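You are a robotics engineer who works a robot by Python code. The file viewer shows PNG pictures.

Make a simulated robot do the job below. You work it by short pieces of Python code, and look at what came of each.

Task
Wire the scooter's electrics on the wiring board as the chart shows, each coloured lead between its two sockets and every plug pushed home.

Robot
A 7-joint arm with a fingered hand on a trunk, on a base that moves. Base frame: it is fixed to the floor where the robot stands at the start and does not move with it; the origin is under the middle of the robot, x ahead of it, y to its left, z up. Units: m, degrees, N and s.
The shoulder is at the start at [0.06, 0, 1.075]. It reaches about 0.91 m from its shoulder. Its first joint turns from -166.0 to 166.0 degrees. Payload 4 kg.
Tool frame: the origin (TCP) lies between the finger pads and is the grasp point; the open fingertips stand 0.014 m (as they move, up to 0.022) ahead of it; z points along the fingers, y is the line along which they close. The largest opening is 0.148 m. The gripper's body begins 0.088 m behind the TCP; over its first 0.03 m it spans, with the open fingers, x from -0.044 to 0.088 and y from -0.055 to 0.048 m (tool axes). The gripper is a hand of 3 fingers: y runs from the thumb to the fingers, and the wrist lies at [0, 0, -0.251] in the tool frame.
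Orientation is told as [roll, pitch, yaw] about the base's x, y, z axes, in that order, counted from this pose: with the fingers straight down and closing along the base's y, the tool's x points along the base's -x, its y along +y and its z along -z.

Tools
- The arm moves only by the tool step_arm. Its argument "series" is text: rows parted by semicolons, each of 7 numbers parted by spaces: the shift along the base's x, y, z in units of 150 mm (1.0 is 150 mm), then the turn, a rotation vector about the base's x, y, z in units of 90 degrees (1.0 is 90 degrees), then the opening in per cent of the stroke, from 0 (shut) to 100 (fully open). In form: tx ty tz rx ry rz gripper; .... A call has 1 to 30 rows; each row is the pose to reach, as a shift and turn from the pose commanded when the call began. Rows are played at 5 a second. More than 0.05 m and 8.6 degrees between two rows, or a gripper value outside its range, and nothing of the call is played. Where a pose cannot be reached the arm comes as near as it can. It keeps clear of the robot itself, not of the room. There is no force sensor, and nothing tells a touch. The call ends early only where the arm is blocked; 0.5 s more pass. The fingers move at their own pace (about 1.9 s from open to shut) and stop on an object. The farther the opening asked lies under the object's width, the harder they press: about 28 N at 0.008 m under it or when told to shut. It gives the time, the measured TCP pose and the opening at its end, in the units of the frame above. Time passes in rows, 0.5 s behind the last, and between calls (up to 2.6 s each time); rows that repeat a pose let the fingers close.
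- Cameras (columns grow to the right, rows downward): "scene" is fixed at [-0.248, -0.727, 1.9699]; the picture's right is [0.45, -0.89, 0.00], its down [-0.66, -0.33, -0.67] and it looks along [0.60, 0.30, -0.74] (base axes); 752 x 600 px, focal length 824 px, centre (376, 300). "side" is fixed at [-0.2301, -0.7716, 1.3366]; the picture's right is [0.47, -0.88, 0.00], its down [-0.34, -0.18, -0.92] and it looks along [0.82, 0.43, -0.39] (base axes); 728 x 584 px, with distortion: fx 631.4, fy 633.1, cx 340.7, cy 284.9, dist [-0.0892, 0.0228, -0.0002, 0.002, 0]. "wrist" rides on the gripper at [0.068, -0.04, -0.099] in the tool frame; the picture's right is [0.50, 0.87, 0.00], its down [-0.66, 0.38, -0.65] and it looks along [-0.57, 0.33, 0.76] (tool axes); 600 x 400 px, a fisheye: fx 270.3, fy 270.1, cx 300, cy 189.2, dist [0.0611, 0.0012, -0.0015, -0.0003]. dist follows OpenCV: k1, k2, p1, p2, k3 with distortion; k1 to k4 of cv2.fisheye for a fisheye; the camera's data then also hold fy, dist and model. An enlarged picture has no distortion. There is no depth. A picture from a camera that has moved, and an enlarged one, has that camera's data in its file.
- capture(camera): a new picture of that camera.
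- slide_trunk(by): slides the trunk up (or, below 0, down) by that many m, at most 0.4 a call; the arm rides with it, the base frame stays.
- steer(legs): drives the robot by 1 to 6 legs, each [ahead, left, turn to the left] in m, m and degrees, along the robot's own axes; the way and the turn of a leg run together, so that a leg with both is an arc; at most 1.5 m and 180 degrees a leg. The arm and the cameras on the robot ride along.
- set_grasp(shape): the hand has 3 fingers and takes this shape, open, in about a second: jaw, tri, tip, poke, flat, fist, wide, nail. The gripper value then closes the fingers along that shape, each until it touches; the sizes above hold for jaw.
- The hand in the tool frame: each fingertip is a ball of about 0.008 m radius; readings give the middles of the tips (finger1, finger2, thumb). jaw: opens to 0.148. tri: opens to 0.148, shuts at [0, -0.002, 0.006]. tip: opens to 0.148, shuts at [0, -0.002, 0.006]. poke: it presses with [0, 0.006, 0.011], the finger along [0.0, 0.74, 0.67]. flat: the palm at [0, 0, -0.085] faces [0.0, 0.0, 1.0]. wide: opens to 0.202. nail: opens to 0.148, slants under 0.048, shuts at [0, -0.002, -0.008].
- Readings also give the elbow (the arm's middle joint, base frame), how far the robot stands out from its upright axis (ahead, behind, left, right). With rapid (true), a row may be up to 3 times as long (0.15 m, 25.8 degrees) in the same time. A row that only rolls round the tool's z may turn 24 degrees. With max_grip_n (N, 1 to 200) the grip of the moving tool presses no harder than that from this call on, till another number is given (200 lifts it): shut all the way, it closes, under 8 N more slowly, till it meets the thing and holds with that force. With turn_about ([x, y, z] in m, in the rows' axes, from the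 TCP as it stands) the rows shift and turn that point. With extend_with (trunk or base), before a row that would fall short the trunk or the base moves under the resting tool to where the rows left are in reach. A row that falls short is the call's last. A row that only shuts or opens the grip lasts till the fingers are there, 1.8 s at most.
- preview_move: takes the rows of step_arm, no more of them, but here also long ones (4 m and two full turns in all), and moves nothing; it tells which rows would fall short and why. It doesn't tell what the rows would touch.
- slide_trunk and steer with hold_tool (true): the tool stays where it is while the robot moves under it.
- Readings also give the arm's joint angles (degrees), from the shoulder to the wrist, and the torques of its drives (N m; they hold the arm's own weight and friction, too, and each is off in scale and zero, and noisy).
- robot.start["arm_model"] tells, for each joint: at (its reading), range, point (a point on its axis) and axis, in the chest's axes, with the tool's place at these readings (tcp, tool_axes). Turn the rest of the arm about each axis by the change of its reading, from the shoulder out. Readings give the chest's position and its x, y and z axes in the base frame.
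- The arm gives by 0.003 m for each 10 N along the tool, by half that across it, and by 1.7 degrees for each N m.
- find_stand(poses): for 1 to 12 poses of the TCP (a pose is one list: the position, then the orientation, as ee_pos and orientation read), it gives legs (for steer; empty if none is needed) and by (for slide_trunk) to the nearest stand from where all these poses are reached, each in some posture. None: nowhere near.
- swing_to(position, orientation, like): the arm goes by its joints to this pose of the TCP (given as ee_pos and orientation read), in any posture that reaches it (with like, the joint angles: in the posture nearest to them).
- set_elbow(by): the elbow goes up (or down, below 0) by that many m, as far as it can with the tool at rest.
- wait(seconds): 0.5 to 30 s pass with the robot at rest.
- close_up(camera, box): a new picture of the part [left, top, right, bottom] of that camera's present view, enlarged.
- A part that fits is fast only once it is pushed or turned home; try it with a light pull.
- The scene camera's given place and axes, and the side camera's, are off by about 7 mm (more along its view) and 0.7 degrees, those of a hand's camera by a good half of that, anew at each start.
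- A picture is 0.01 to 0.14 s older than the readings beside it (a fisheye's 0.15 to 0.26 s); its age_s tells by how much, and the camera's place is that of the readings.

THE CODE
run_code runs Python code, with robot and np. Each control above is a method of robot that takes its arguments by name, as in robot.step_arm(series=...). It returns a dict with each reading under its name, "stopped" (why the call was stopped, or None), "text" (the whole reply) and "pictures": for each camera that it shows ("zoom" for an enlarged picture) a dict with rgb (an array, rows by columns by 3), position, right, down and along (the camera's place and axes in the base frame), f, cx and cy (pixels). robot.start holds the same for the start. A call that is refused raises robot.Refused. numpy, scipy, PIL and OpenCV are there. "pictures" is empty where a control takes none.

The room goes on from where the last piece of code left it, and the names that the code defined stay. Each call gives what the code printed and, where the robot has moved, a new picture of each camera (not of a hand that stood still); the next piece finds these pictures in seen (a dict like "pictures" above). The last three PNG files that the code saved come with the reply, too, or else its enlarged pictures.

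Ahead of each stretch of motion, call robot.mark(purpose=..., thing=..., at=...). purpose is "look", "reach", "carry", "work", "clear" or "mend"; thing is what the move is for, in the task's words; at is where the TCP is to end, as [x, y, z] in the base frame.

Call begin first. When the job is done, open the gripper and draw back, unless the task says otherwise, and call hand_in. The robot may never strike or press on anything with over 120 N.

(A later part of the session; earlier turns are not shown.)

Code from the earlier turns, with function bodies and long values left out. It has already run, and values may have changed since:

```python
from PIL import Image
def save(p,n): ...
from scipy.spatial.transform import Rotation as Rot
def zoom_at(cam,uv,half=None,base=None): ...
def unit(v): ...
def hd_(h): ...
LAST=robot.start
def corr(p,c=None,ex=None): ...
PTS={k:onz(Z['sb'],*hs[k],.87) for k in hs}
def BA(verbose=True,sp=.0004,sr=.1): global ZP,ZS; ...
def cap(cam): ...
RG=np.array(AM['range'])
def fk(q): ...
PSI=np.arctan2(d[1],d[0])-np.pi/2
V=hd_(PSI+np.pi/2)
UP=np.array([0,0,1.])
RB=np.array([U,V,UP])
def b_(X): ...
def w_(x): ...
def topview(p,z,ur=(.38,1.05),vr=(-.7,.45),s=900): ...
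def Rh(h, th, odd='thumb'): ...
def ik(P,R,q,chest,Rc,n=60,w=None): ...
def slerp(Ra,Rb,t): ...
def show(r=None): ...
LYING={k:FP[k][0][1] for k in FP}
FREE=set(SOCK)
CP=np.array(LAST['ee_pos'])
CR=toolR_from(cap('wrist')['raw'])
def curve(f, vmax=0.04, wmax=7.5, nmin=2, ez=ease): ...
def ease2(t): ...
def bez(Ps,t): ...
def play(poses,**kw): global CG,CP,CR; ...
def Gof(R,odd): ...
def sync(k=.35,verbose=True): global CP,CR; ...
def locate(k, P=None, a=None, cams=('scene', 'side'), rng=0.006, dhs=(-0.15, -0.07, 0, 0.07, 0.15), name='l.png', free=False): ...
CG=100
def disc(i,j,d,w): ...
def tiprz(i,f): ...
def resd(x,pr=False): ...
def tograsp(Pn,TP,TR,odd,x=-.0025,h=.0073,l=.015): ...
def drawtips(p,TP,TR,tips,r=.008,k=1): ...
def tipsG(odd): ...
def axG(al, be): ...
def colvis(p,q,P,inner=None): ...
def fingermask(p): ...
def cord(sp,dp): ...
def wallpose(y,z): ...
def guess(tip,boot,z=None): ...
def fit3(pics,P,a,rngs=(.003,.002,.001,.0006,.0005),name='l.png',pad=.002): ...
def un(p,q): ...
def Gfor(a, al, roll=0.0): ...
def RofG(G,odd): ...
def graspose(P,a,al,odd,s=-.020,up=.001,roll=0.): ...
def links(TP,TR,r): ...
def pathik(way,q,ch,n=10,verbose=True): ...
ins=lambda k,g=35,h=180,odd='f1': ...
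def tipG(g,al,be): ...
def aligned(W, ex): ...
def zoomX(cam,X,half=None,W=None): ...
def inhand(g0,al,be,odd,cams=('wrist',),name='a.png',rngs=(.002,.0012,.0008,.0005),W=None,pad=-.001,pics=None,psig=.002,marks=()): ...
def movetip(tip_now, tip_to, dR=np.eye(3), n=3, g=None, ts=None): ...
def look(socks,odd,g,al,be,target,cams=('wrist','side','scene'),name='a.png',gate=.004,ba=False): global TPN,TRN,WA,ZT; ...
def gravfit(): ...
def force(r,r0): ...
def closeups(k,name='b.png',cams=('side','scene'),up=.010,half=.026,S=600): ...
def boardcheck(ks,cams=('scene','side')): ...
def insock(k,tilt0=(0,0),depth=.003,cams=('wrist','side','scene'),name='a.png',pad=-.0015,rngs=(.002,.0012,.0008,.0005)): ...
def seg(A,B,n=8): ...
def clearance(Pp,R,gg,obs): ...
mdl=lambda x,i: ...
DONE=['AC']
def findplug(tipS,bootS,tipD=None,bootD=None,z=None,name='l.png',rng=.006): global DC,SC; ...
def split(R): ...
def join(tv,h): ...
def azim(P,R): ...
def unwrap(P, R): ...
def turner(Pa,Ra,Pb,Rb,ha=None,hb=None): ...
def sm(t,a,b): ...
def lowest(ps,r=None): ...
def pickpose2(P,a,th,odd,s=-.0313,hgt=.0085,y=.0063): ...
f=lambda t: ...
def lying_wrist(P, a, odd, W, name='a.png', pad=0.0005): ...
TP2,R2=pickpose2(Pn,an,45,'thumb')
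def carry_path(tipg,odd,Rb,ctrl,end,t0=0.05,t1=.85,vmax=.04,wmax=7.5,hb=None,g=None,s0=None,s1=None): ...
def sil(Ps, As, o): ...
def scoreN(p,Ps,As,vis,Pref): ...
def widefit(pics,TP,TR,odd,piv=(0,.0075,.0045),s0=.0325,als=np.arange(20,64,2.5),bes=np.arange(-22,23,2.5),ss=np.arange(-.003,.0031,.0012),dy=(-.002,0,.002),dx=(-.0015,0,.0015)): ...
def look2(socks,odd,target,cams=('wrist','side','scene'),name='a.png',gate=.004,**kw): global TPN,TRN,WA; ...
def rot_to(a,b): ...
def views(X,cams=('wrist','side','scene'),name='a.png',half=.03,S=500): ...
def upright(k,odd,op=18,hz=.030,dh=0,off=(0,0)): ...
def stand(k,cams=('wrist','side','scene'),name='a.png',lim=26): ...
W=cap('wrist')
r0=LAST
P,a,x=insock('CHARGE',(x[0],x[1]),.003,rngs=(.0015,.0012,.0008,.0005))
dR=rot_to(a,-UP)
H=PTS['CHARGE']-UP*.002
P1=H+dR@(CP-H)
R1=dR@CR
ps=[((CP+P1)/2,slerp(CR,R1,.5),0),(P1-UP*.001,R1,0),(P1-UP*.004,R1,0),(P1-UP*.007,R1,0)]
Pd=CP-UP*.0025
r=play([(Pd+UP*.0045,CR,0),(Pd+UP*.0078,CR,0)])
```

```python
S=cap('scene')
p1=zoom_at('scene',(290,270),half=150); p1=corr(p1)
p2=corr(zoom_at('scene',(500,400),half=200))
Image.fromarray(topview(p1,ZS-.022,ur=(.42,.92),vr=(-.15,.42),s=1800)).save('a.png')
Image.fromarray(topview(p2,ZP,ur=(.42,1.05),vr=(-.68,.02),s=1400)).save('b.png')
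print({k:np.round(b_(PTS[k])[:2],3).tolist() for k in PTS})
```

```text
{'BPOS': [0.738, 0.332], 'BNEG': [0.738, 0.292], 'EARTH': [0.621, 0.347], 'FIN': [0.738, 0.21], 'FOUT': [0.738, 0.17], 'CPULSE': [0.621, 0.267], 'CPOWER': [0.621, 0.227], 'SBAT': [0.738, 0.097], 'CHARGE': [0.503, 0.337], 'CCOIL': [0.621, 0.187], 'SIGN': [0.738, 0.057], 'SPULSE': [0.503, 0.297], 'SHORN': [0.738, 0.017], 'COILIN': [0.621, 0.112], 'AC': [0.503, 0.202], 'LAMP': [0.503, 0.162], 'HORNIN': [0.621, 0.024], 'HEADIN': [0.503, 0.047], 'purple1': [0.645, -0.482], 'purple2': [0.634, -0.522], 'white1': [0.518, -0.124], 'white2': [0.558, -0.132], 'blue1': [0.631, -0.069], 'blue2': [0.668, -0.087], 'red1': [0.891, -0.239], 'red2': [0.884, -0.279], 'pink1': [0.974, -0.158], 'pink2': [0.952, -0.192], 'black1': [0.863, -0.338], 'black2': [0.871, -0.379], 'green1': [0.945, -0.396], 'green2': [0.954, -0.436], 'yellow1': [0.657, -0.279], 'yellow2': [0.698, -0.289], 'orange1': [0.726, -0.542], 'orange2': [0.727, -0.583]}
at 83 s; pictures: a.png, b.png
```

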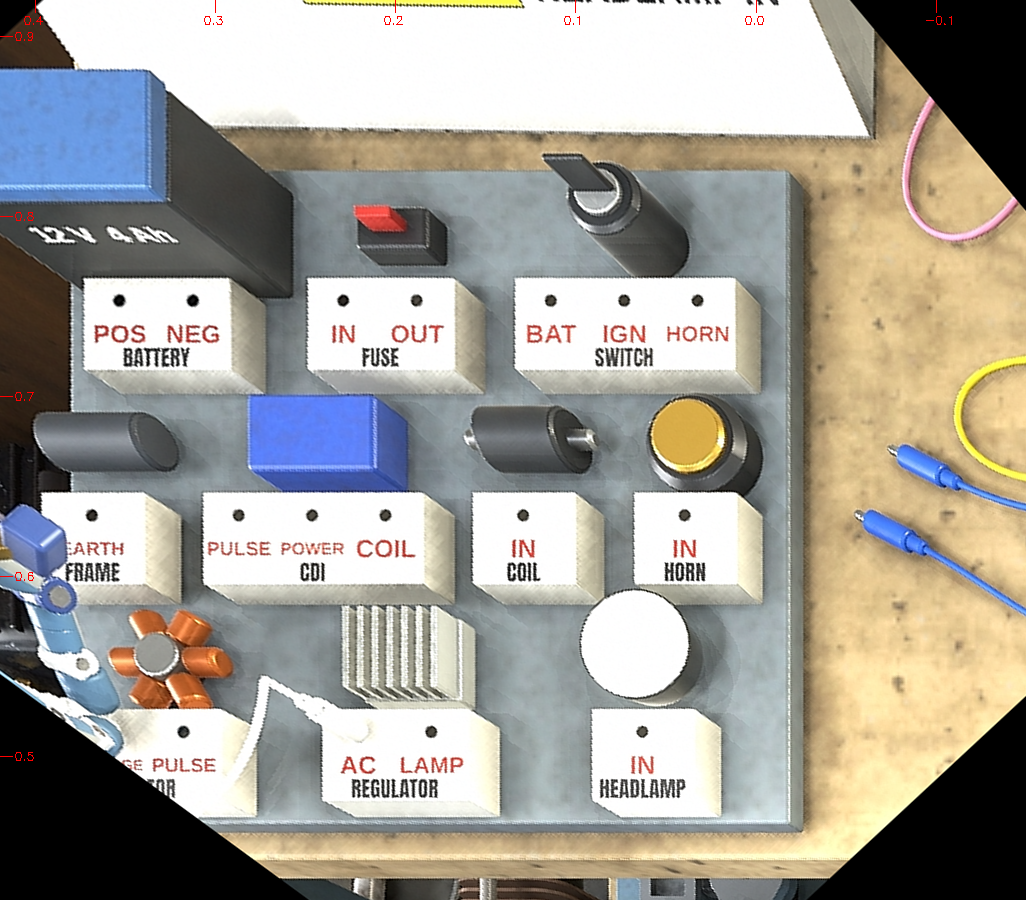

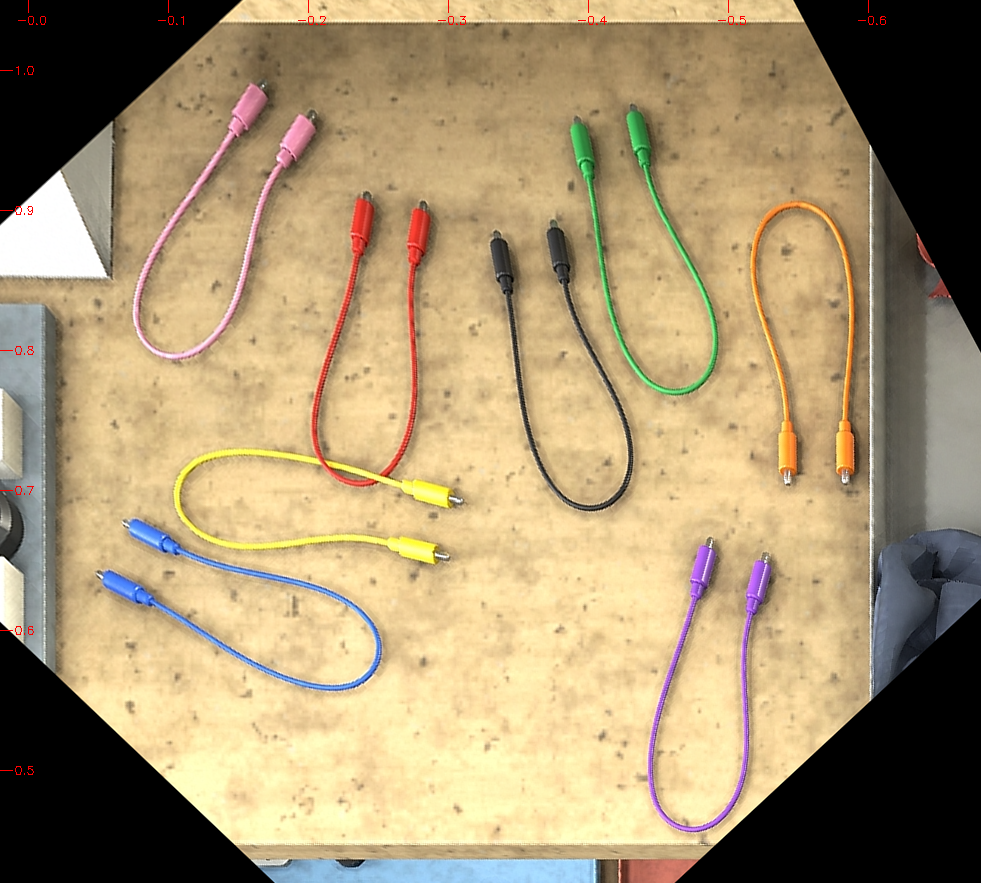

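```python
def pk(k,odd='f1',th=45):
    a=LYING[k]; return pickpose2(PTS[k]+a*.013,a,th,odd)
def inspose(k,h,odd,ga=40,z=.0):
    R=Rh(h,-ga,odd); return PTS[k]+UP*z-Gof(R,odd)@np.array([0,-.0195,.0394]),R
def uppose(k,h,odd,ga=0): return PTS[k]+UP*.022,Rh(h,-ga,odd)
def chestat(u,v,z,hd=0): return w_([u,v,z]),Rot.from_euler('z',np.degrees(PSI)+hd,degrees=True).as_matrix()
def seedq(P,R,ch,Rc):
    w=Rc.T@(P-R[:,2]*.251-ch)-[.06,0,0]; az=np.degrees(np.arctan2(w[1],w[0])); tv,h=split(R)
    h=h-np.degrees(np.arctan2(Rc[1,0],Rc[0,0])-PSI); h=(h-az)%360-180
    return np.array([Q1S*az,35,0,70,0,65,-h])
print(b_(LAST['chest position']), fk(np.array(LAST['joint angles']))[2][:3], LAST['joint angles'], azim(CP,CR), split(CR)[1])
Q1S=-1
def shelfgap(q,ch,Rc):
    p,R,pts,ax=fk(q); X=np.vstack([seg(pts[3],pts[5],14),seg(pts[5],p-R[:,2]*.1,6)])@Rc.T+ch; X=X@RB.T
    d=np.c_[np.maximum(0,.754-X[:,0]),np.maximum(0,X[:,1]+.10),np.maximum(0,np.maximum(1.125-X[:,2],X[:,2]-1.20))]; return np.linalg.norm(d,axis=1).min()-.055
def test(poses,u,v,z,hd=0):
    ch,Rc_=chestat(u,v,z,hd)
    for n,(P,R) in poses.items():
        q,e,el=ik(P,R,seedq(P,R,ch,Rc_),ch,Rc_,80); print('  %-10s'%n,np.round(q).astype(int),round(e,3),'shelf',round(shelfgap(q,ch,Rc_),3))
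poses={'red1':pk('red1'),'FIN':inspose('FIN',150,'f1'),'FINup':uppose('FIN',150,'f1'),'red2':pickpose2(w_([.79,-.11,ZP]),hd_(np.radians(-80)+PSI),45,'thumb'),'BPOS':inspose('BPOS',180,'thumb'),'BPOSup':uppose('BPOS',180,'thumb',12),'pink1':pk('pink1'),'pink2':pk('pink2'),'black1':pk('black1'),'EARTH':inspose('EARTH',-90,'thumb')}
for u,v,z in((.10,.014,.914),(.125,.04,.914),(.125,.04,1.0),(.125,.08,1.0)):
    print(u,v,z); test(poses,u,v,z)
```

```text
[0.1001 0.0152 0.9134] [[ 0.0601  0.     -0.1617]
 [ 0.0601 -0.      0.0002]
 [ 0.0922  0.0287  0.0916]] [-41.8, 25.2, -3.1, 84.6, 8.0, 75.2, -121.2] 39.70429441696361 -22.232752200770513
0.1 0.014 0.914
  red1       [27 48  9 67  8 22 40] 0.0 shelf 0.07
  FIN        [-46  32 -18  83 -33  51 -41] 0.0 shelf 0.331
  FINup      [-19  52   0  38   0  90 -71] 0.0 shelf 0.244
  red2       [-17  52 -20  60 -32  68 -82] 0.0 shelf 0.162
  BPOS       [-49  32 -16  82 -25  37  54] 0.0 shelf 0.408
  BPOSup     [-32  53  -2  37  -4  80  31] 0.0 shelf 0.352
  pink1      [  4  70 -11  23 -13  48  95] 0.0 shelf 0.067
  pink2      [  5  61 -12  41 -13  38  94] 0.0 shelf 0.056
  black1     [42 64 17 37 23 51  1] 0.0 shelf 0.084
  EARTH      [ -6  27  19  90  36  54 -88] 0.0 shelf 0.253
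0.125 0.04 0.914
  red1       [32 46 12 72 11 20 34] 0.0 shelf 0.07
  FIN        [-47  26 -19  92 -36  48 -38] 0.0 shelf 0.331
  FINup      [-17  42   0  56   0  82 -73] 0.0 shelf 0.246
  red2       [-17  47 -21  71 -34  63 -81] 0.0 shelf 0.162
  BPOS       [-51  26 -18  92 -28  34  56] 0.0 shelf 0.408
  BPOSup     [-31  43  -2  56  -4  71  31] 0.0 shelf 0.355
  pink1      [  4  60 -12  44 -14  37  95] 0.0 shelf 0.066
  pink2      [  7  56 -12  52 -13  31  92] 0.0 shelf 0.051
  black1     [46 63 18 39 24 52 -3] 0.0 shelf 0.084
  EARTH      [ -3  22  19  98  39  54 -92] 0.0 shelf 0.253
0.125 0.04 1.0
  red1       [35 53 16 75 10 10 31] 0.0 shelf 0.07
  FIN        [-51  33 -24  98 -38  37 -30] 0.0 shelf 0.331
  FINup      [-17  45   0  66   0  69 -73] 0.0 shelf 0.246
  red2       [-19  55 -23  74 -33  55 -74] 0.0 shelf 0.162
  BPOS       [-56  34 -25  98 -30  21  64] 0.0 shelf 0.408
  BPOSup     [-32  46  -3  66  -5  58  32] 0.0 shelf 0.355
  pink1      [  2  66 -16  48 -13  27 100] 0.0 shelf 0.057
  pink2      [  5  62 -16  56 -12  21  96] 0.0 shelf 0.043
  black1     [48 68 21 44 24 43 -9] 0.0 shelf 0.084
  EARTH      [   1   30   23  104   41   42 -101] 0.0 shelf 0.252
0.125 0.08 1.0
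  red1       [38 57 17 68 11 15 26] 0.0 shelf 0.07
  FIN        [-48  31 -26 103 -40  32 -31] 0.0 shelf 0.331
  FINup      [-13  43   0  70   0  67 -77] 0.0 shelf 0.251
  red2       [-15  54 -23  75 -34  51 -77] 0.0 shelf 0.162
  BPOS       [-54  31 -27 103 -30  17  61] 0.0 shelf 0.408
  BPOSup     [-28  42  -3  73  -4  55  29] 0.0 shelf 0.364
  pink1      [  7  68 -14  44 -11  28  94] 0.0 shelf 0.061
  pink2      [ 10  64 -13  52 -10  23  89] 0.0 shelf 0.046
  black1     [45 83 18 13 22 60 -4] 0.001 shelf 0.085
  EARTH      [   5   28   23  106   42   45 -106] 0.0 shelf 0.253
at 83 s; pictures: none, as the robot has not moved
```

```python
def check(ps,every=4,verbose=True):
    q=np.array(LAST['joint angles']); ch=np.array(LAST['chest position']); Rc_=np.array(LAST['chest axes']).T; es=[];gs=[];mg=[]
    for i,(P,R,g) in enumerate(ps):
        q,e,el=ik(P,R,q,ch,Rc_,15); es.append(e); gs.append(shelfgap(q,ch,Rc_)); mg.append(np.minimum(q-RG[:,0],RG[:,1]-q).min())
        if verbose and (i%every==every-1 or i==len(ps)-1): print('  ',i,np.round(q).astype(int),np.round(b_(P),3),round(gs[-1],3))
    print('rows',len(ps),'ik err',round(max(es),4),'shelf gap',round(min(gs),3),'joint margin',round(min(mg)),'lowest',lowest(ps))
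def go_path(Pb,Rb,ctrl,gb,t0=.1,t1=.92,s0=None,s1=None,g0=.3,g1=.8,Pa=None,Ra=None,ga=None,hb=None,vmax=.04,wmax=8.3):
    Pa=CP.copy() if Pa is None else Pa; Ra=CR.copy() if Ra is None else Ra; ga=CG if ga is None else ga
    T=turner(Pa,Ra,Pb,Rb,hb=hb); pts=[Pa]+[w_(c) for c in ctrl]+[Pb]
    f=lambda t:(bez(pts,t),T(sm(t,t0,t1),sm(t,t0 if s0 is None else s0,t1 if s1 is None else s1)),ga+(gb-ga)*sm(t,g0,g1))
    return curve(f,vmax,wmax,ez=ease2)
P,a=locate('red1',free=True)
ODD='f1'; TP1,R1=pickpose2(P,a,45,ODD); print(b_(TP1))
Pa=CP+UP*.0015; Pl=Pa+UP*.055
ps=go_path(TP1+UP*.028,R1,[b_(Pl+UP*.08),(.58,.12,ZS+.17),(.68,-.18,ZS+.12),b_(TP1+UP*.05-a*.04)],16,Pa=Pl,ga=24,t0=.25,t1=.8,s0=.06,s1=.97)
check(ps)
```

```text
red1 front(b) [ 0.9037 -0.2412  0.8259] hd -9.9 pitch 0.3 0.03 213
[ 0.8734 -0.2359  0.8366]
   3 [ -41   23   -4   74    7   88 -120] [0.509 0.329 0.958] 0.408
   7 [ -40   21   -8   74    8   91 -104] [0.521 0.295 0.98 ] 0.38
   11 [-37  19 -15  74   9  94 -88] [0.546 0.226 0.995] 0.311
   15 [-34  12 -23  84   4  82 -70] [0.586 0.127 0.996] 0.232
   19 [-28  11 -31  90   4  66 -55] [0.639 0.015 0.983] 0.135
   23 [-18  17 -37  91  16  50 -44] [ 0.7   -0.088  0.958] 0.069
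   27 [ -7  26 -35  89  37  36 -37] [ 0.761 -0.164  0.927] 0.059
   31 [  2  35 -30  83  55  30 -27] [ 0.814 -0.209  0.898] 0.062
   35 [  3  44 -34  72  60  34  -4] [ 0.851 -0.229  0.877] 0.05
   39 [  4  50 -36  66  62  36  11] [ 0.871 -0.235  0.866] 0.045
   40 [  4  50 -36  65  62  36  11] [ 0.873 -0.236  0.865] 0.045
rows 41 ik err 0.0002 shelf gap 0.045 joint margin 21 lowest [102, 108, 114, 120, 126, 131, 137, 142, 147, 151, 155, 157, 160, 161, 162, 159, 157, 153, 149, 145, 138, 131, 123, 115, 106, 97, 89, 80, 73, 65, 58, 52, 47, 42, 38, 34, 32, 29, 28, 26, 24]
at 83 s; pictures: l.png
```

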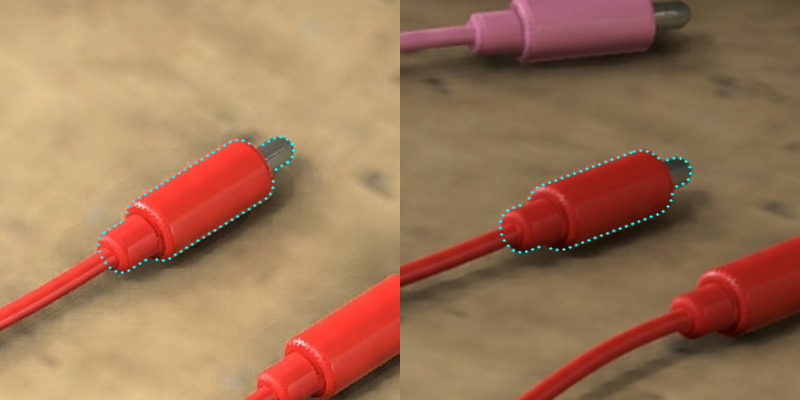

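```python
def ez_out(t): return t*1.25-.25*t**5 if False else (1.2*t-.2*t**6)
def go_path(Pb,Rb,ctrl,gb,t0=.1,t1=.92,s0=None,s1=None,g0=.3,g1=.8,Pa=None,Ra=None,ga=None,hb=None,vmax=.045,wmax=12,ez=ez_out):
    Pa=CP.copy() if Pa is None else Pa; Ra=CR.copy() if Ra is None else Ra; ga=CG if ga is None else ga
    T=turner(Pa,Ra,Pb,Rb,hb=hb); pts=[Pa]+[w_(c) for c in ctrl]+[Pb]
    f=lambda t:(bez(pts,t),T(sm(t,t0,t1),sm(t,t0 if s0 is None else s0,t1 if s1 is None else s1)),ga+(gb-ga)*sm(t,g0,g1))
    return curve(f,vmax,wmax,ez=ez)
r=play([(CP+UP*.0015,CR,0)]); print('pull',b_(r['ee_pos']),b_(CP),force(r,r0))
Pa=CP-UP*.0015; Pl=Pa+UP*.05
ps=[(Pa,CR,24),(Pa+UP*.004,CR,24),(Pa+UP*.022,CR,24),(Pl,CR,24)]+go_path(TP1+UP*.028,R1,[b_(Pl+UP*.09),(.58,.12,ZS+.17),(.68,-.18,ZS+.12),b_(TP1+UP*.05-a*.04)],16,Pa=Pl,ga=24,t0=.25,t1=.8,s0=.02,s1=.97)
check(ps,verbose=False)
assert r['ee_pos'][2]<.8797 and len(ps)<=30
DONE.append('CHARGE'); FREE.remove('CHARGE')
robot.mark(purpose='reach',thing='red lead, first plug',at=TP1.tolist())
r=play(ps,rapid=True); show()
W=sync(); Pn,an=lying_wrist(P,a,ODD,W)
closeups('CHARGE')
```

```text
pull [0.5053 0.3378 0.8798] [0.5061 0.3373 0.8809] [-3.  -0.5 -4.7]
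rows 32 ik err 0.0001 shelf gap 0.045 joint margin 22 lowest [41, 45, 63, 91, 109, 124, 136, 146, 153, 158, 161, 161, 158, 153, 147, 138, 128, 117, 105, 93, 82, 71, 61, 52, 44, 38, 34, 30, 28, 26, 24, 24]
Traceback (most recent call last):
  File "code98", line 12, in <module>
    assert r['ee_pos'][2]<.8797 and len(ps)<=30
           ^^^^^^^^^^^^^^^^^^^^^^^^^^^^^^^^^^^^
AssertionError
at 83 s; pictures: scene, wrist, side
```

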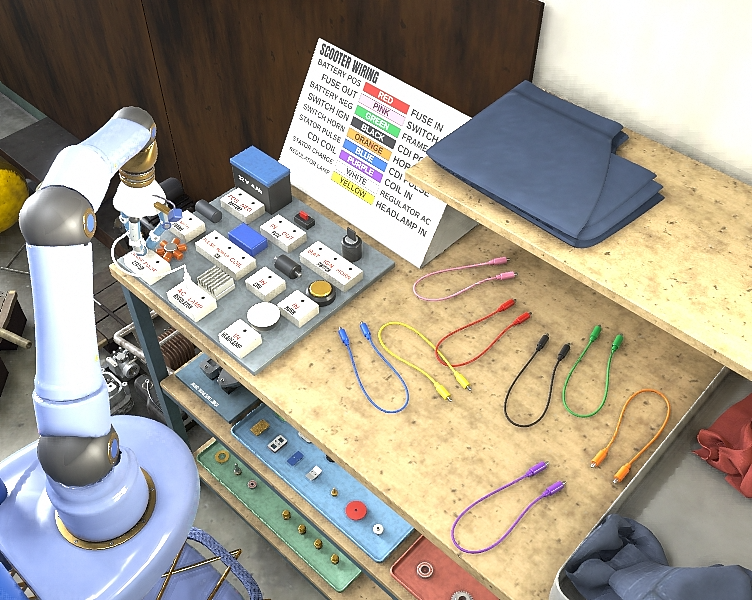

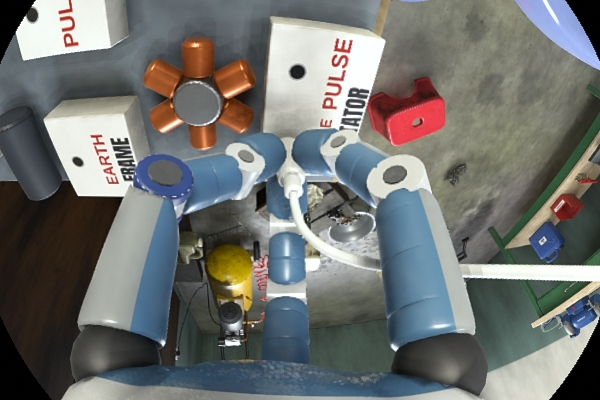

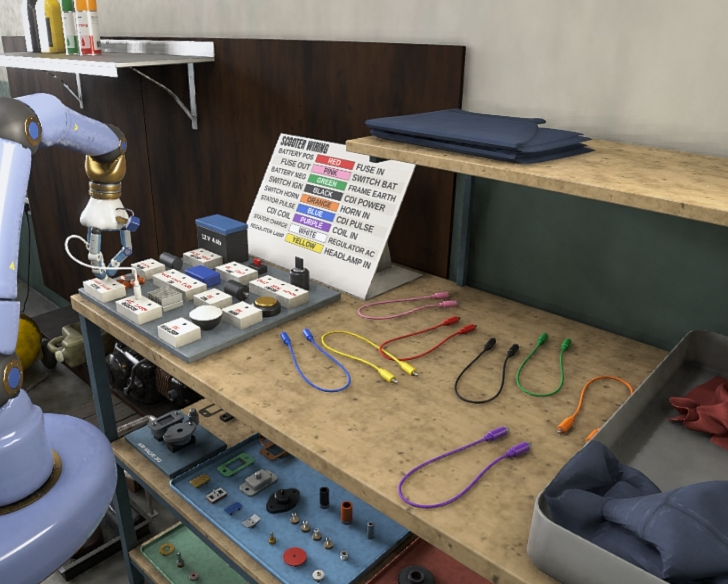

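```python
DONE.append('CHARGE'); FREE.remove('CHARGE')
robot.mark(purpose='clear',thing='white plug in STATOR CHARGE',at=Pl.tolist())
r=play([(Pa,CR,24),(Pa,CR,24)]); print(r['opening'],r['fingertips'])
robot.mark(purpose='reach',thing='red lead, first plug',at=TP1.tolist())
r=play([(Pa+UP*.008,CR,24)]+ps[2:4]+ps[4:-2]+ps[-1:],rapid=True); show()
W=sync(); Pn,an=lying_wrist(P,a,ODD,W)
closeups('CHARGE')
```

```text
0.0375 [[0.023, 0.0128, 0.0063], [-0.0233, 0.0123, 0.0069], [-0.0009, -0.0268, 0.0063]]
t 90.4 tcp(b) [ 0.8731 -0.2362  0.8648] ori [26.7, 37.6, -166.5] open 0.0233 q [3.2, 50.5, -36.7, 65.1, 62.5, 36.3, 11.1] elbow [ 0.4356 -0.0202  1.1049] chest [0.0998 0.0142 0.9146]
tips [ 17.4  10.    5.8 -16.4   9.9   5.   -0.1 -20.    5.9] tau [-0.05, -27.24, -3.26, -4.93, 0.45, -0.55, -0.07]
err mm [-0.5  0.2  0.5] deg [-0.16  0.06  0.05]
wrist sees it off by [ 0.4 -0.9  0. ] turn 0.3 0.03 58
at 90 s; pictures: scene, wrist, side, a.png, b.png
```

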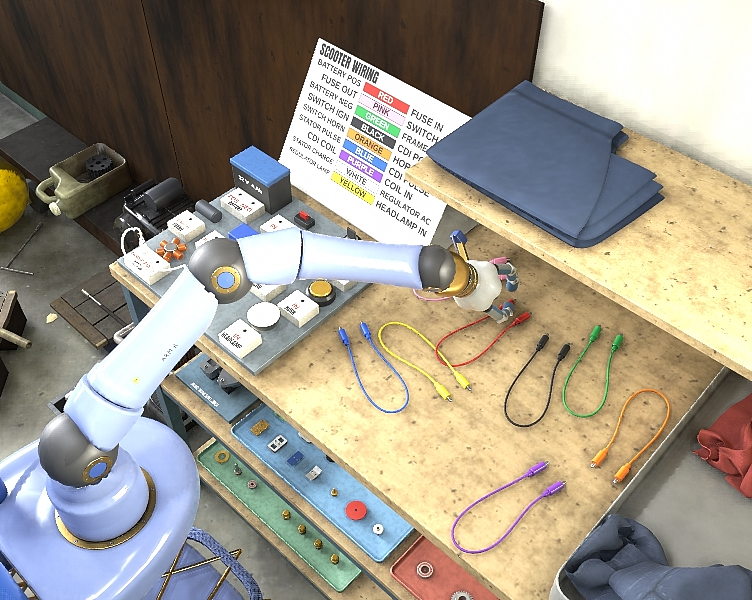

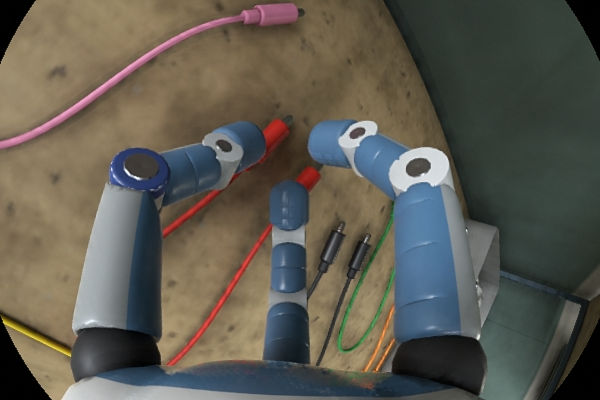

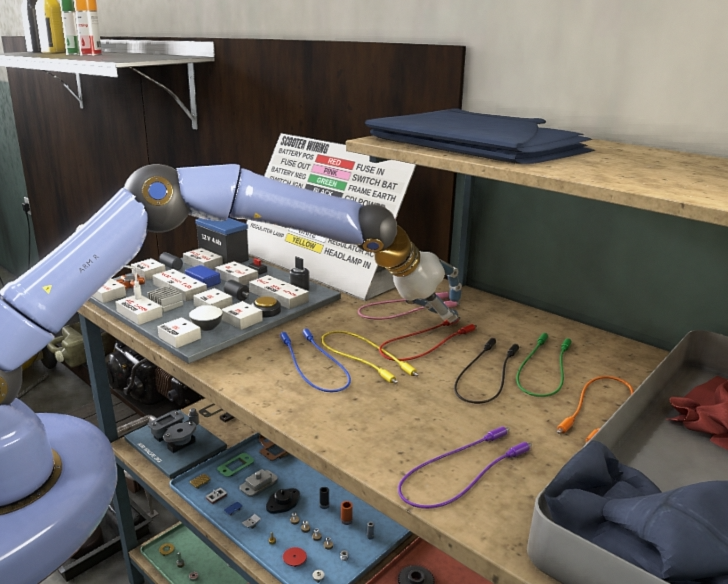

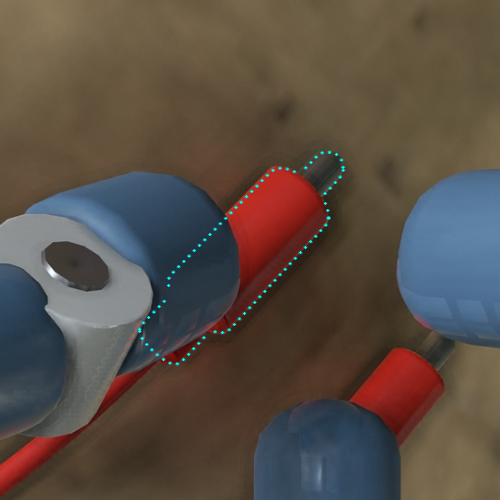

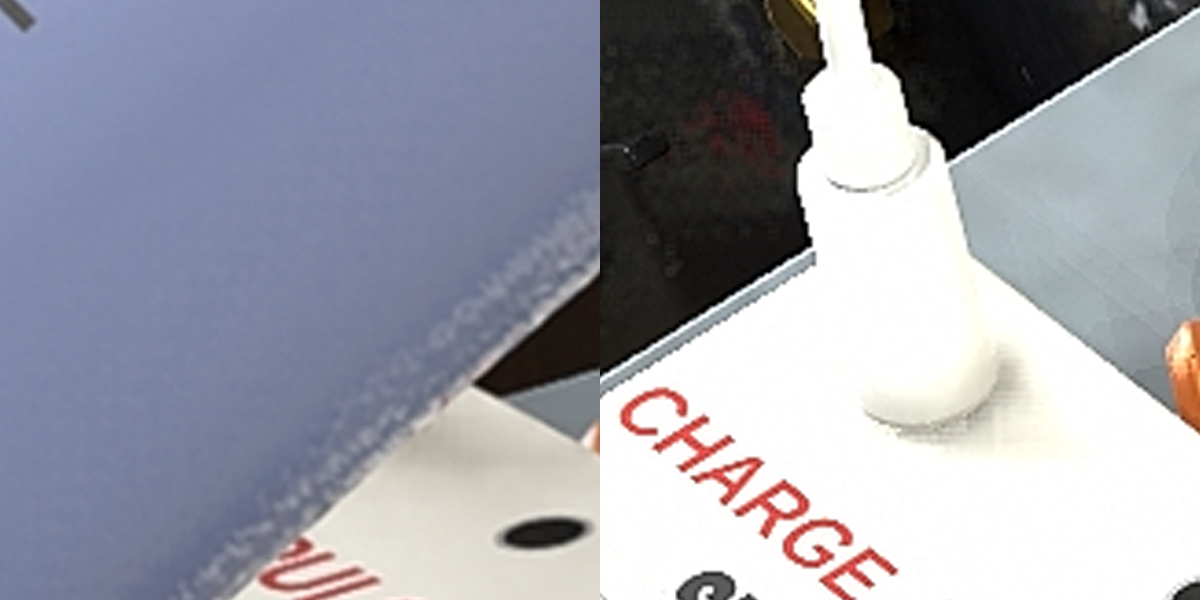

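```python
def pick(Pn,an,odd,th=45,s=-.0313,hgt=.008,close=3,**kw):
    global TP2,R2,r0
    TP2,R2=pickpose2(Pn,an,th,odd,s=s,hgt=hgt); P0=CP.copy(); r0=LAST
    ps=[(TP2+UP*.015+(P0-TP2)*[.25,.25,0],slerp(CR,R2,.8),CG),(TP2+UP*.005,R2,CG),(TP2+UP*.001,R2,CG-2),(TP2,R2,close),(TP2,R2,close)]
    r=play(ps,max_grip_n=5); print('tcp-cmd',np.round(b_(np.array(r['ee_pos'])-CP)*1000,1),'F',force(r,r0),'tips',tipsG(odd),'open',r['opening'])
    views(Pn-an*.02)
Pm=Pn*.7+P*.3; Pm[2]=(ZP+P[2])/2
pick(Pm,an,ODD)
```

```text
tcp-cmd [1.  1.4 1.1] F [-0.7  1.2  3.6] tips [[-0.6, -9.1, 5.2], [11.3, 5.8, 5.2], [-9.2, 5.4, 5.6]] open 0.0101
at 92 s; pictures: scene, wrist, side, a.png
```

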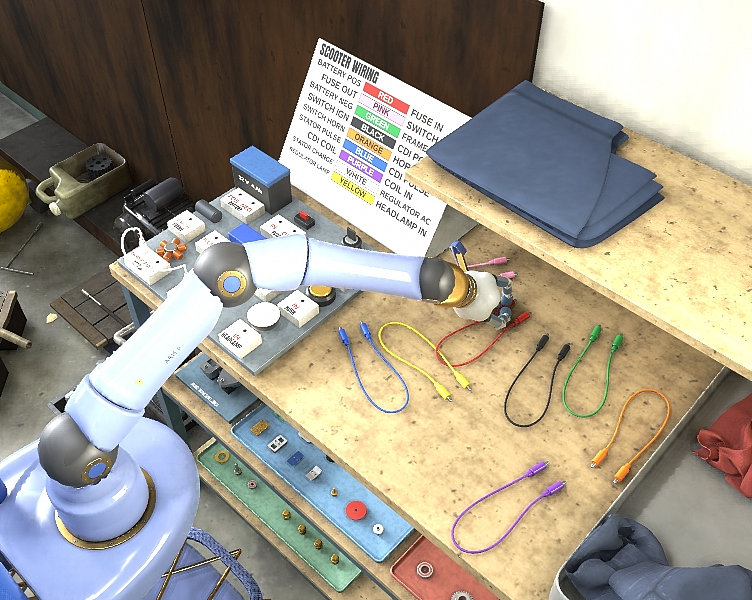

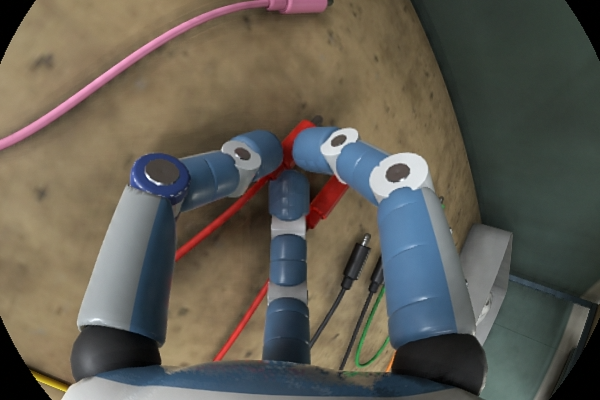

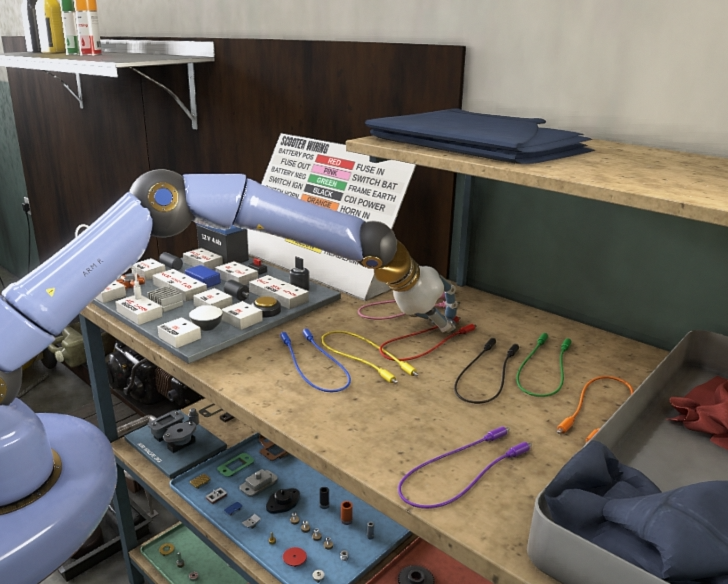

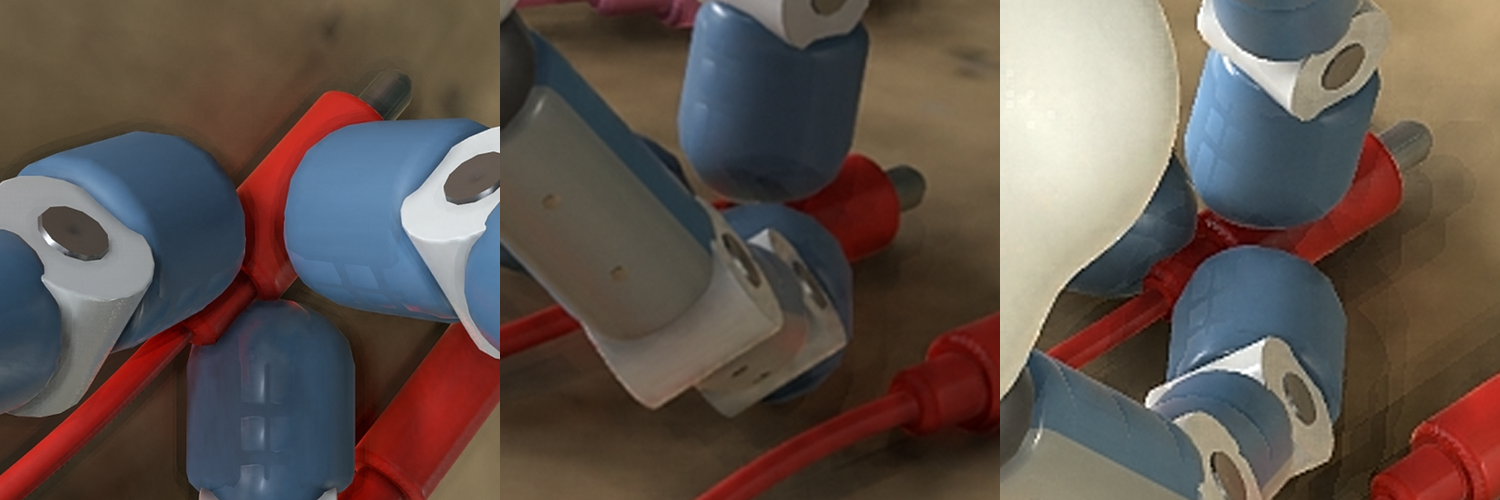

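```python
TG0=np.array([0,-.0185,.0390])
def carry(k,odd,h,ctrl,ga=40,tg=None,up=.011,t0=.1,t1=.9,s0=None,s1=None,vmax=.04,wmax=11,lift=((.003,0),(.009,0),(.02,.002)),back=None,hb=None):
    tg=TG0 if tg is None else tg; tv=Gof(np.eye(3),odd)@tg; Ra=CR.copy(); back=-an if back is None else back
    pre=[(CP+UP*z+back*b,Ra,CG) for z,b in lift]; Pa=pre[-1][0] if pre else CP.copy()
    Rb=Rh(h,-ga,odd); end=PTS[k]+UP*up; T=turner(Pa,Ra,end-Rb@tv,Rb,hb=hb)
    pts=[Pa]+[w_(c) for c in ctrl]+[end-Rb@tv+UP*.06,end-Rb@tv]
    f=lambda t:(bez(pts,t),T(sm(t,t0,t1),sm(t,t0 if s0 is None else s0,t1 if s1 is None else s1)),CG)
    ez=lambda t:.65*ease2(t)+.35*ez_out(t)
    return pre+curve(f,vmax,wmax,ez=ez)
def trail(ps,X,L=.30):
    X=b_(X)[:2].copy()
    for P,R,g in ps:
        p=b_(P); l=np.sqrt(max(.01,L*L-.8*(p[2]-ZP)**2)); d=X-p[:2]; n=np.linalg.norm(d)
        if n>l: X=p[:2]+d/n*l
    print('other boot ends near',np.round(X,3),'heading',round(np.degrees(np.arctan2(d[1],d[0]))))
ps=carry('FIN',ODD,150,[(.83,-.23,ZS+.05),(.62,-.22,ZS+.10),(.60,.0,ZS+.13),(.66,.19,ZS+.12)],s0=.12,s1=.92)
check(ps); trail(ps,PTS['red2']-LYING['red2']*.02)
```

```text
3 [  3  48 -35  69  63  35   8] [ 0.862 -0.235  0.865] 0.051
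   7 [ -4  30 -37  91  57  30  -8] [ 0.778 -0.209  0.909] 0.077
   11 [-37   8 -53 112  15  21  -5] [ 0.687 -0.113  0.949] 0.113
   15 [-69   1 -56 112 -36  36  19] [0.658 0.038 0.969] 0.185
   19 [-65  19 -44  95 -24  46 -17] [0.687 0.161 0.964] 0.272
   23 [-56  30 -34  81 -22  53 -47] [0.72  0.21  0.938] 0.315
   27 [-55  33 -33  82 -22  50 -49] [0.729 0.216 0.91 ] 0.328
rows 28 ik err 0.0002 shelf gap 0.051 joint margin 32 lowest [2, 8, 19, 28, 39, 50, 60, 71, 81, 91, 100, 109, 116, 122, 127, 130, 132, 132, 129, 125, 119, 113, 105, 97, 89, 82, 75, 69]
other boot ends near [ 0.758 -0.069] heading -84
at 92 s; pictures: none, as the robot has not moved
```

```python
robot.mark(purpose='carry',thing='red lead, first plug to FUSE IN',at=ps[-1][0].tolist())
r=play(ps,rapid=True,max_grip_n=5); show(); r0=r
PIV=dict(piv=(0,.0085,.0045),s0=.034,ss=np.arange(-.004,.0041,.0013))
gg,al,be,P,a=look2(['FIN','FOUT','SBAT','CPOWER','CCOIL','BNEG'],ODD,'FIN',**PIV)
```

```text
t 97.8 tcp(b) [0.728  0.2153 0.9095] ori [-22.8, -33.8, -9.0] open 0.0054 q [-54.1, 33.1, -31.3, 81.8, -23.2, 50.0, -47.6] elbow [0.2982 0.1704 1.1807] chest [0.0998 0.0143 0.9146]
tips [  9.1   5.1   4.9  -8.9   4.1   6.2  -0.3 -10.    6.2] tau [0.21, -21.5, -2.88, -5.0, -0.38, -0.19, -0.04]
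FIN 1.5 ok; FOUT 1.4 ok; BNEG -; 
wide [0.15 0.11 0.17] [55.  8.] [-4.  0. -2.]
in hand G [  3.2 -17.5  18.8] alpha 43.0 beta 16.5 0.16 [19, 15, 14]
ex [-0.4  0.7  2. ] tip-hole [-8.8 10.9 21.1] axis [ 0.1    0.27  -0.958] hand-cmd [-0.5  0.3  0.4]
at 98 s; pictures: scene, wrist, side, a.png
```

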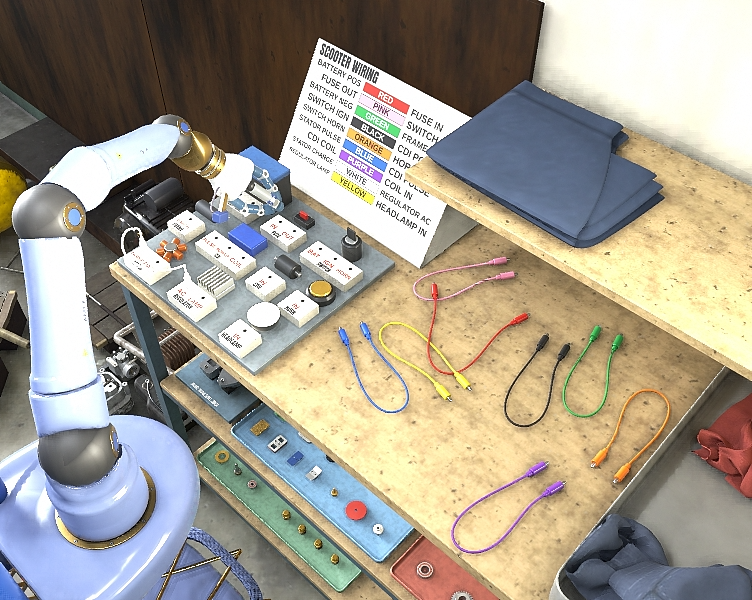

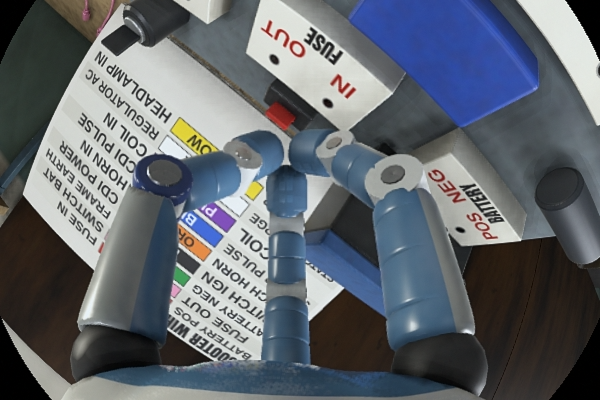

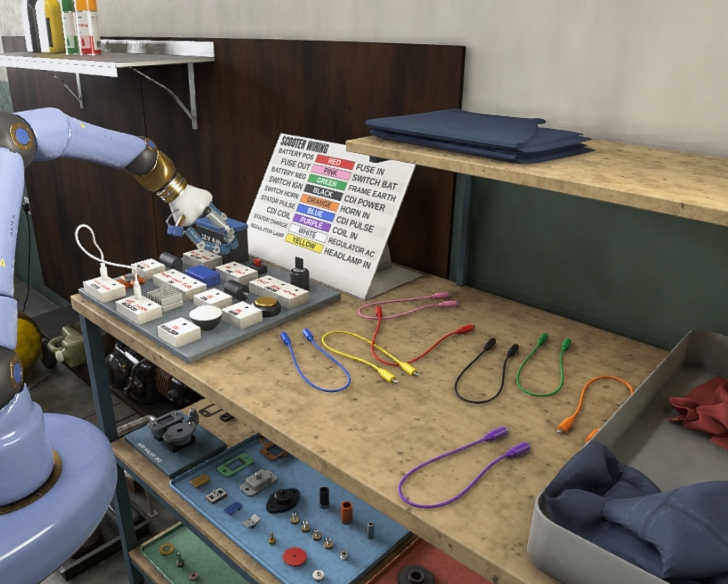

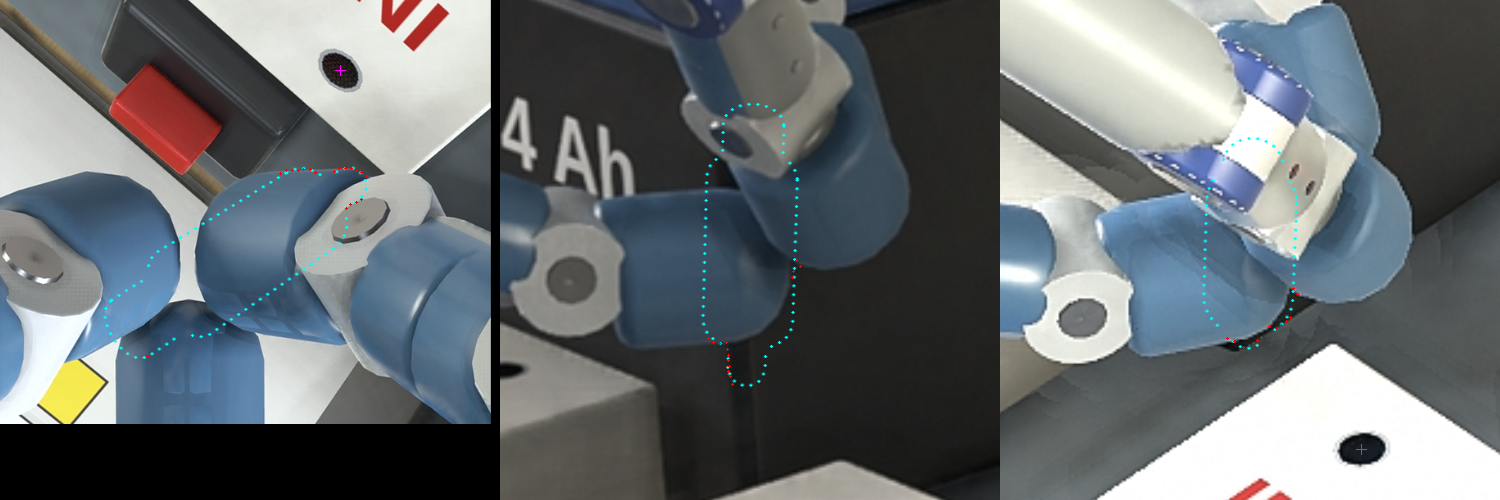

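```python
p2=corr(zoom_at('scene',(460,340),half=110)); save(p2,'a.png')
p3=corr(zoom_at('side',(400,335),half=100)); save(p3,'b.png')
Image.fromarray(topview(p2,ZP,ur=(.6,1.02),vr=(-.42,.02),s=1800)).save('c.png')
```

```text
at 98 s; pictures: a.png, b.png, c.png
```

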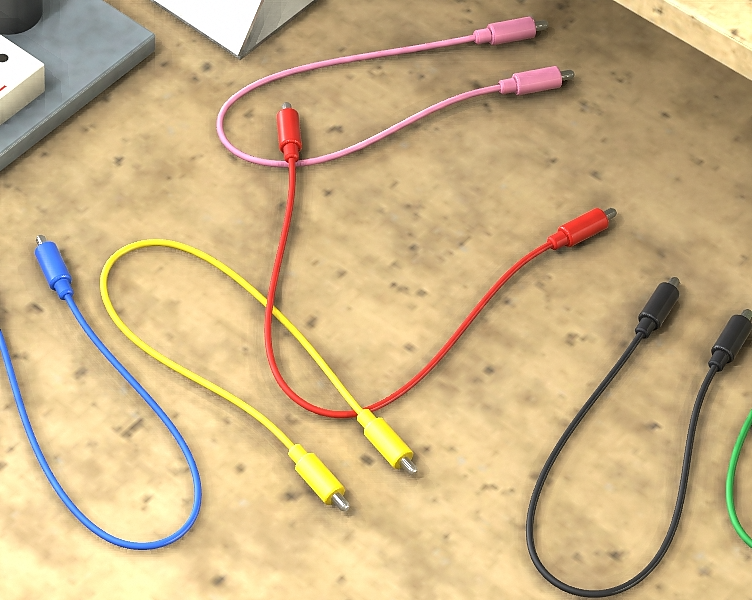

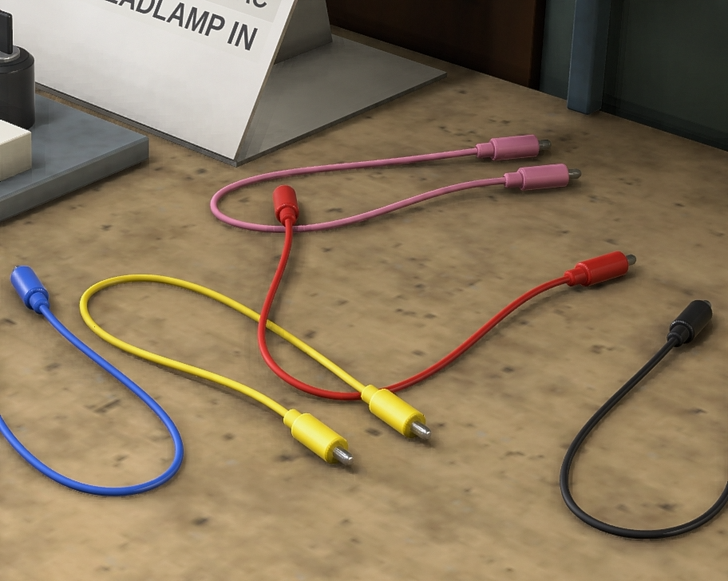

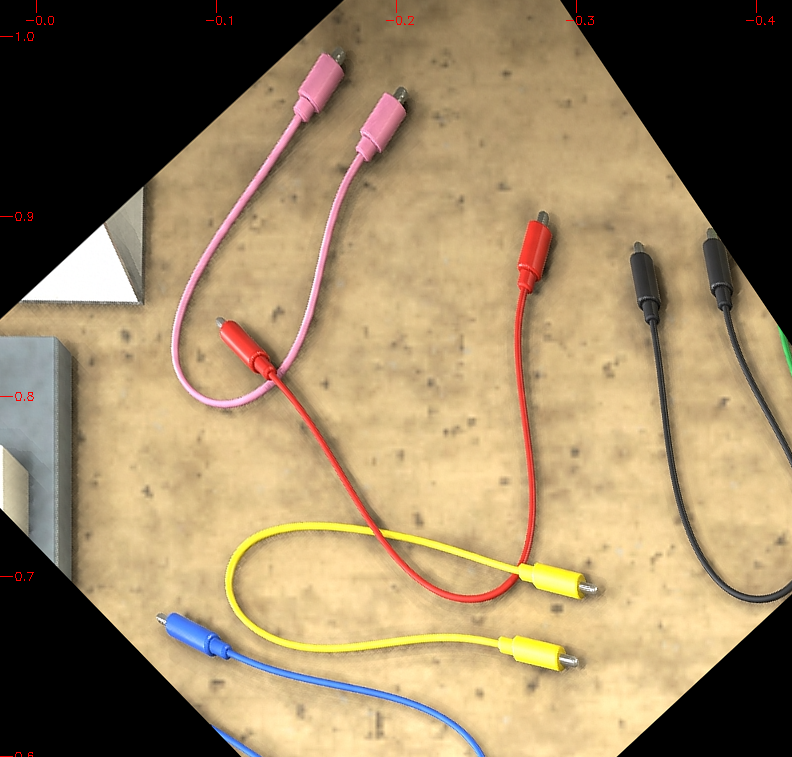

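```python
def fromtop(k,front,hd,**kw):
    a=hd_(np.radians(hd)+PSI); return locate(k,w_([front[0],front[1],ZP]),a,free=True,**kw)
P,a=fromtop('red1',(.839,-.106),47)
SB=-.022
TP1,R1=pickpose2(P,a,45,ODD,s=SB); print(b_(TP1))
ps=go_path(TP1+UP*.028,R1,[b_(CP+UP*.05-V*.01),(.70,.08,ZS+.13),(.74,-.13,ZS+.11),b_(TP1+UP*.06-a*.02)],16,t0=.1,t1=.9,ez=lambda t:.5*ease2(t)+.5*ez_out(t))
check(ps)
```

```text
red1 front(b) [ 0.8359 -0.1073  0.8259] hd 44.1 pitch -1.8 0.14 160
[ 0.8205 -0.1222  0.8375]
   3 [-48  21 -33  90 -15  44 -44] [0.723 0.148 0.954] 0.239
   7 [-16  17 -28  92  28  43 -60] [ 0.74  -0.009  0.956] 0.076
   11 [ 10  38 -25  72  58  65 -49] [ 0.789 -0.114  0.91 ] 0.039
   15 [ 15  49 -23  61  65  71 -35] [ 0.819 -0.124  0.869] 0.045
   16 [ 15  50 -22  61  65  70 -35] [ 0.82  -0.122  0.865] 0.047
rows 17 ik err 0.0002 shelf gap 0.039 joint margin 43 lowest [82, 94, 105, 114, 121, 124, 121, 114, 104, 92, 79, 66, 54, 44, 35, 29, 25]
at 98 s; pictures: l.png
```

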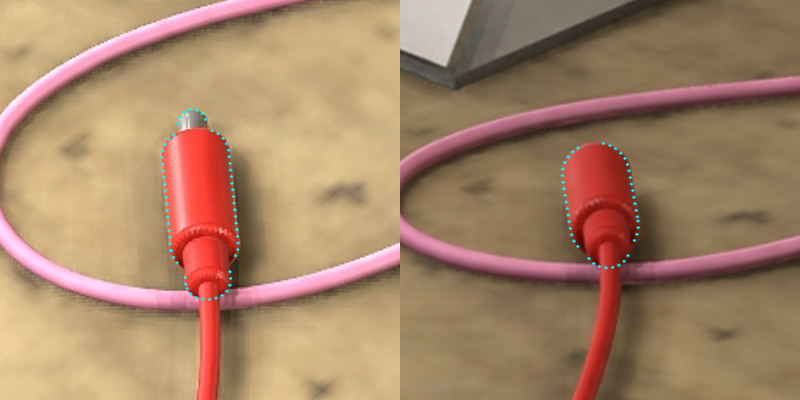

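```python
robot.mark(purpose='mend',thing='red lead, first plug (dropped)',at=TP1.tolist())
r=play(ps,rapid=True); show()
W=sync(); Pn,an=lying_wrist(P,a,ODD,W)
def flat(P,Pn,an,k=.7):
    Pm=Pn*k+P*(1-k); Pm[2]=(ZP+P[2])/2; return Pm,unit(an*[1,1,0])
if np.linalg.norm(Pn-P)<.003:
    Pm,an=flat(P,Pn,an); pick(Pm,an,ODD,s=SB,close=4)
```

```text
t 101.7 tcp(b) [ 0.8208 -0.1225  0.8647] ori [26.7, 37.8, -112.6] open 0.0241 q [15.5, 49.6, -21.1, 60.6, 64.4, 69.9, -35.1] elbow [ 0.426  -0.0722  1.1077] chest [0.0998 0.0142 0.9142]
tips [ 16.8   9.8   5.5 -17.5  10.5   5.5   0.1 -20.2   6. ] tau [0.08, -26.0, -1.23, -5.21, 0.72, 0.05, -0.06]
err mm [ 0.3 -0.3 -0.9] deg [ 0.06 -0.12 -0.08]
wrist sees it off by [0.5 0.3 0. ] turn -0.1 0.06 32
tcp-cmd [-0.1  0.2  2.6] F [-0.5 -0.4  3.3] tips [[0.1, -8.8, 4.5], [13.2, 4.6, 5.7], [-10.4, 5.9, 5.4]] open 0.0121
at 103 s; pictures: scene, wrist, side, a.png
```

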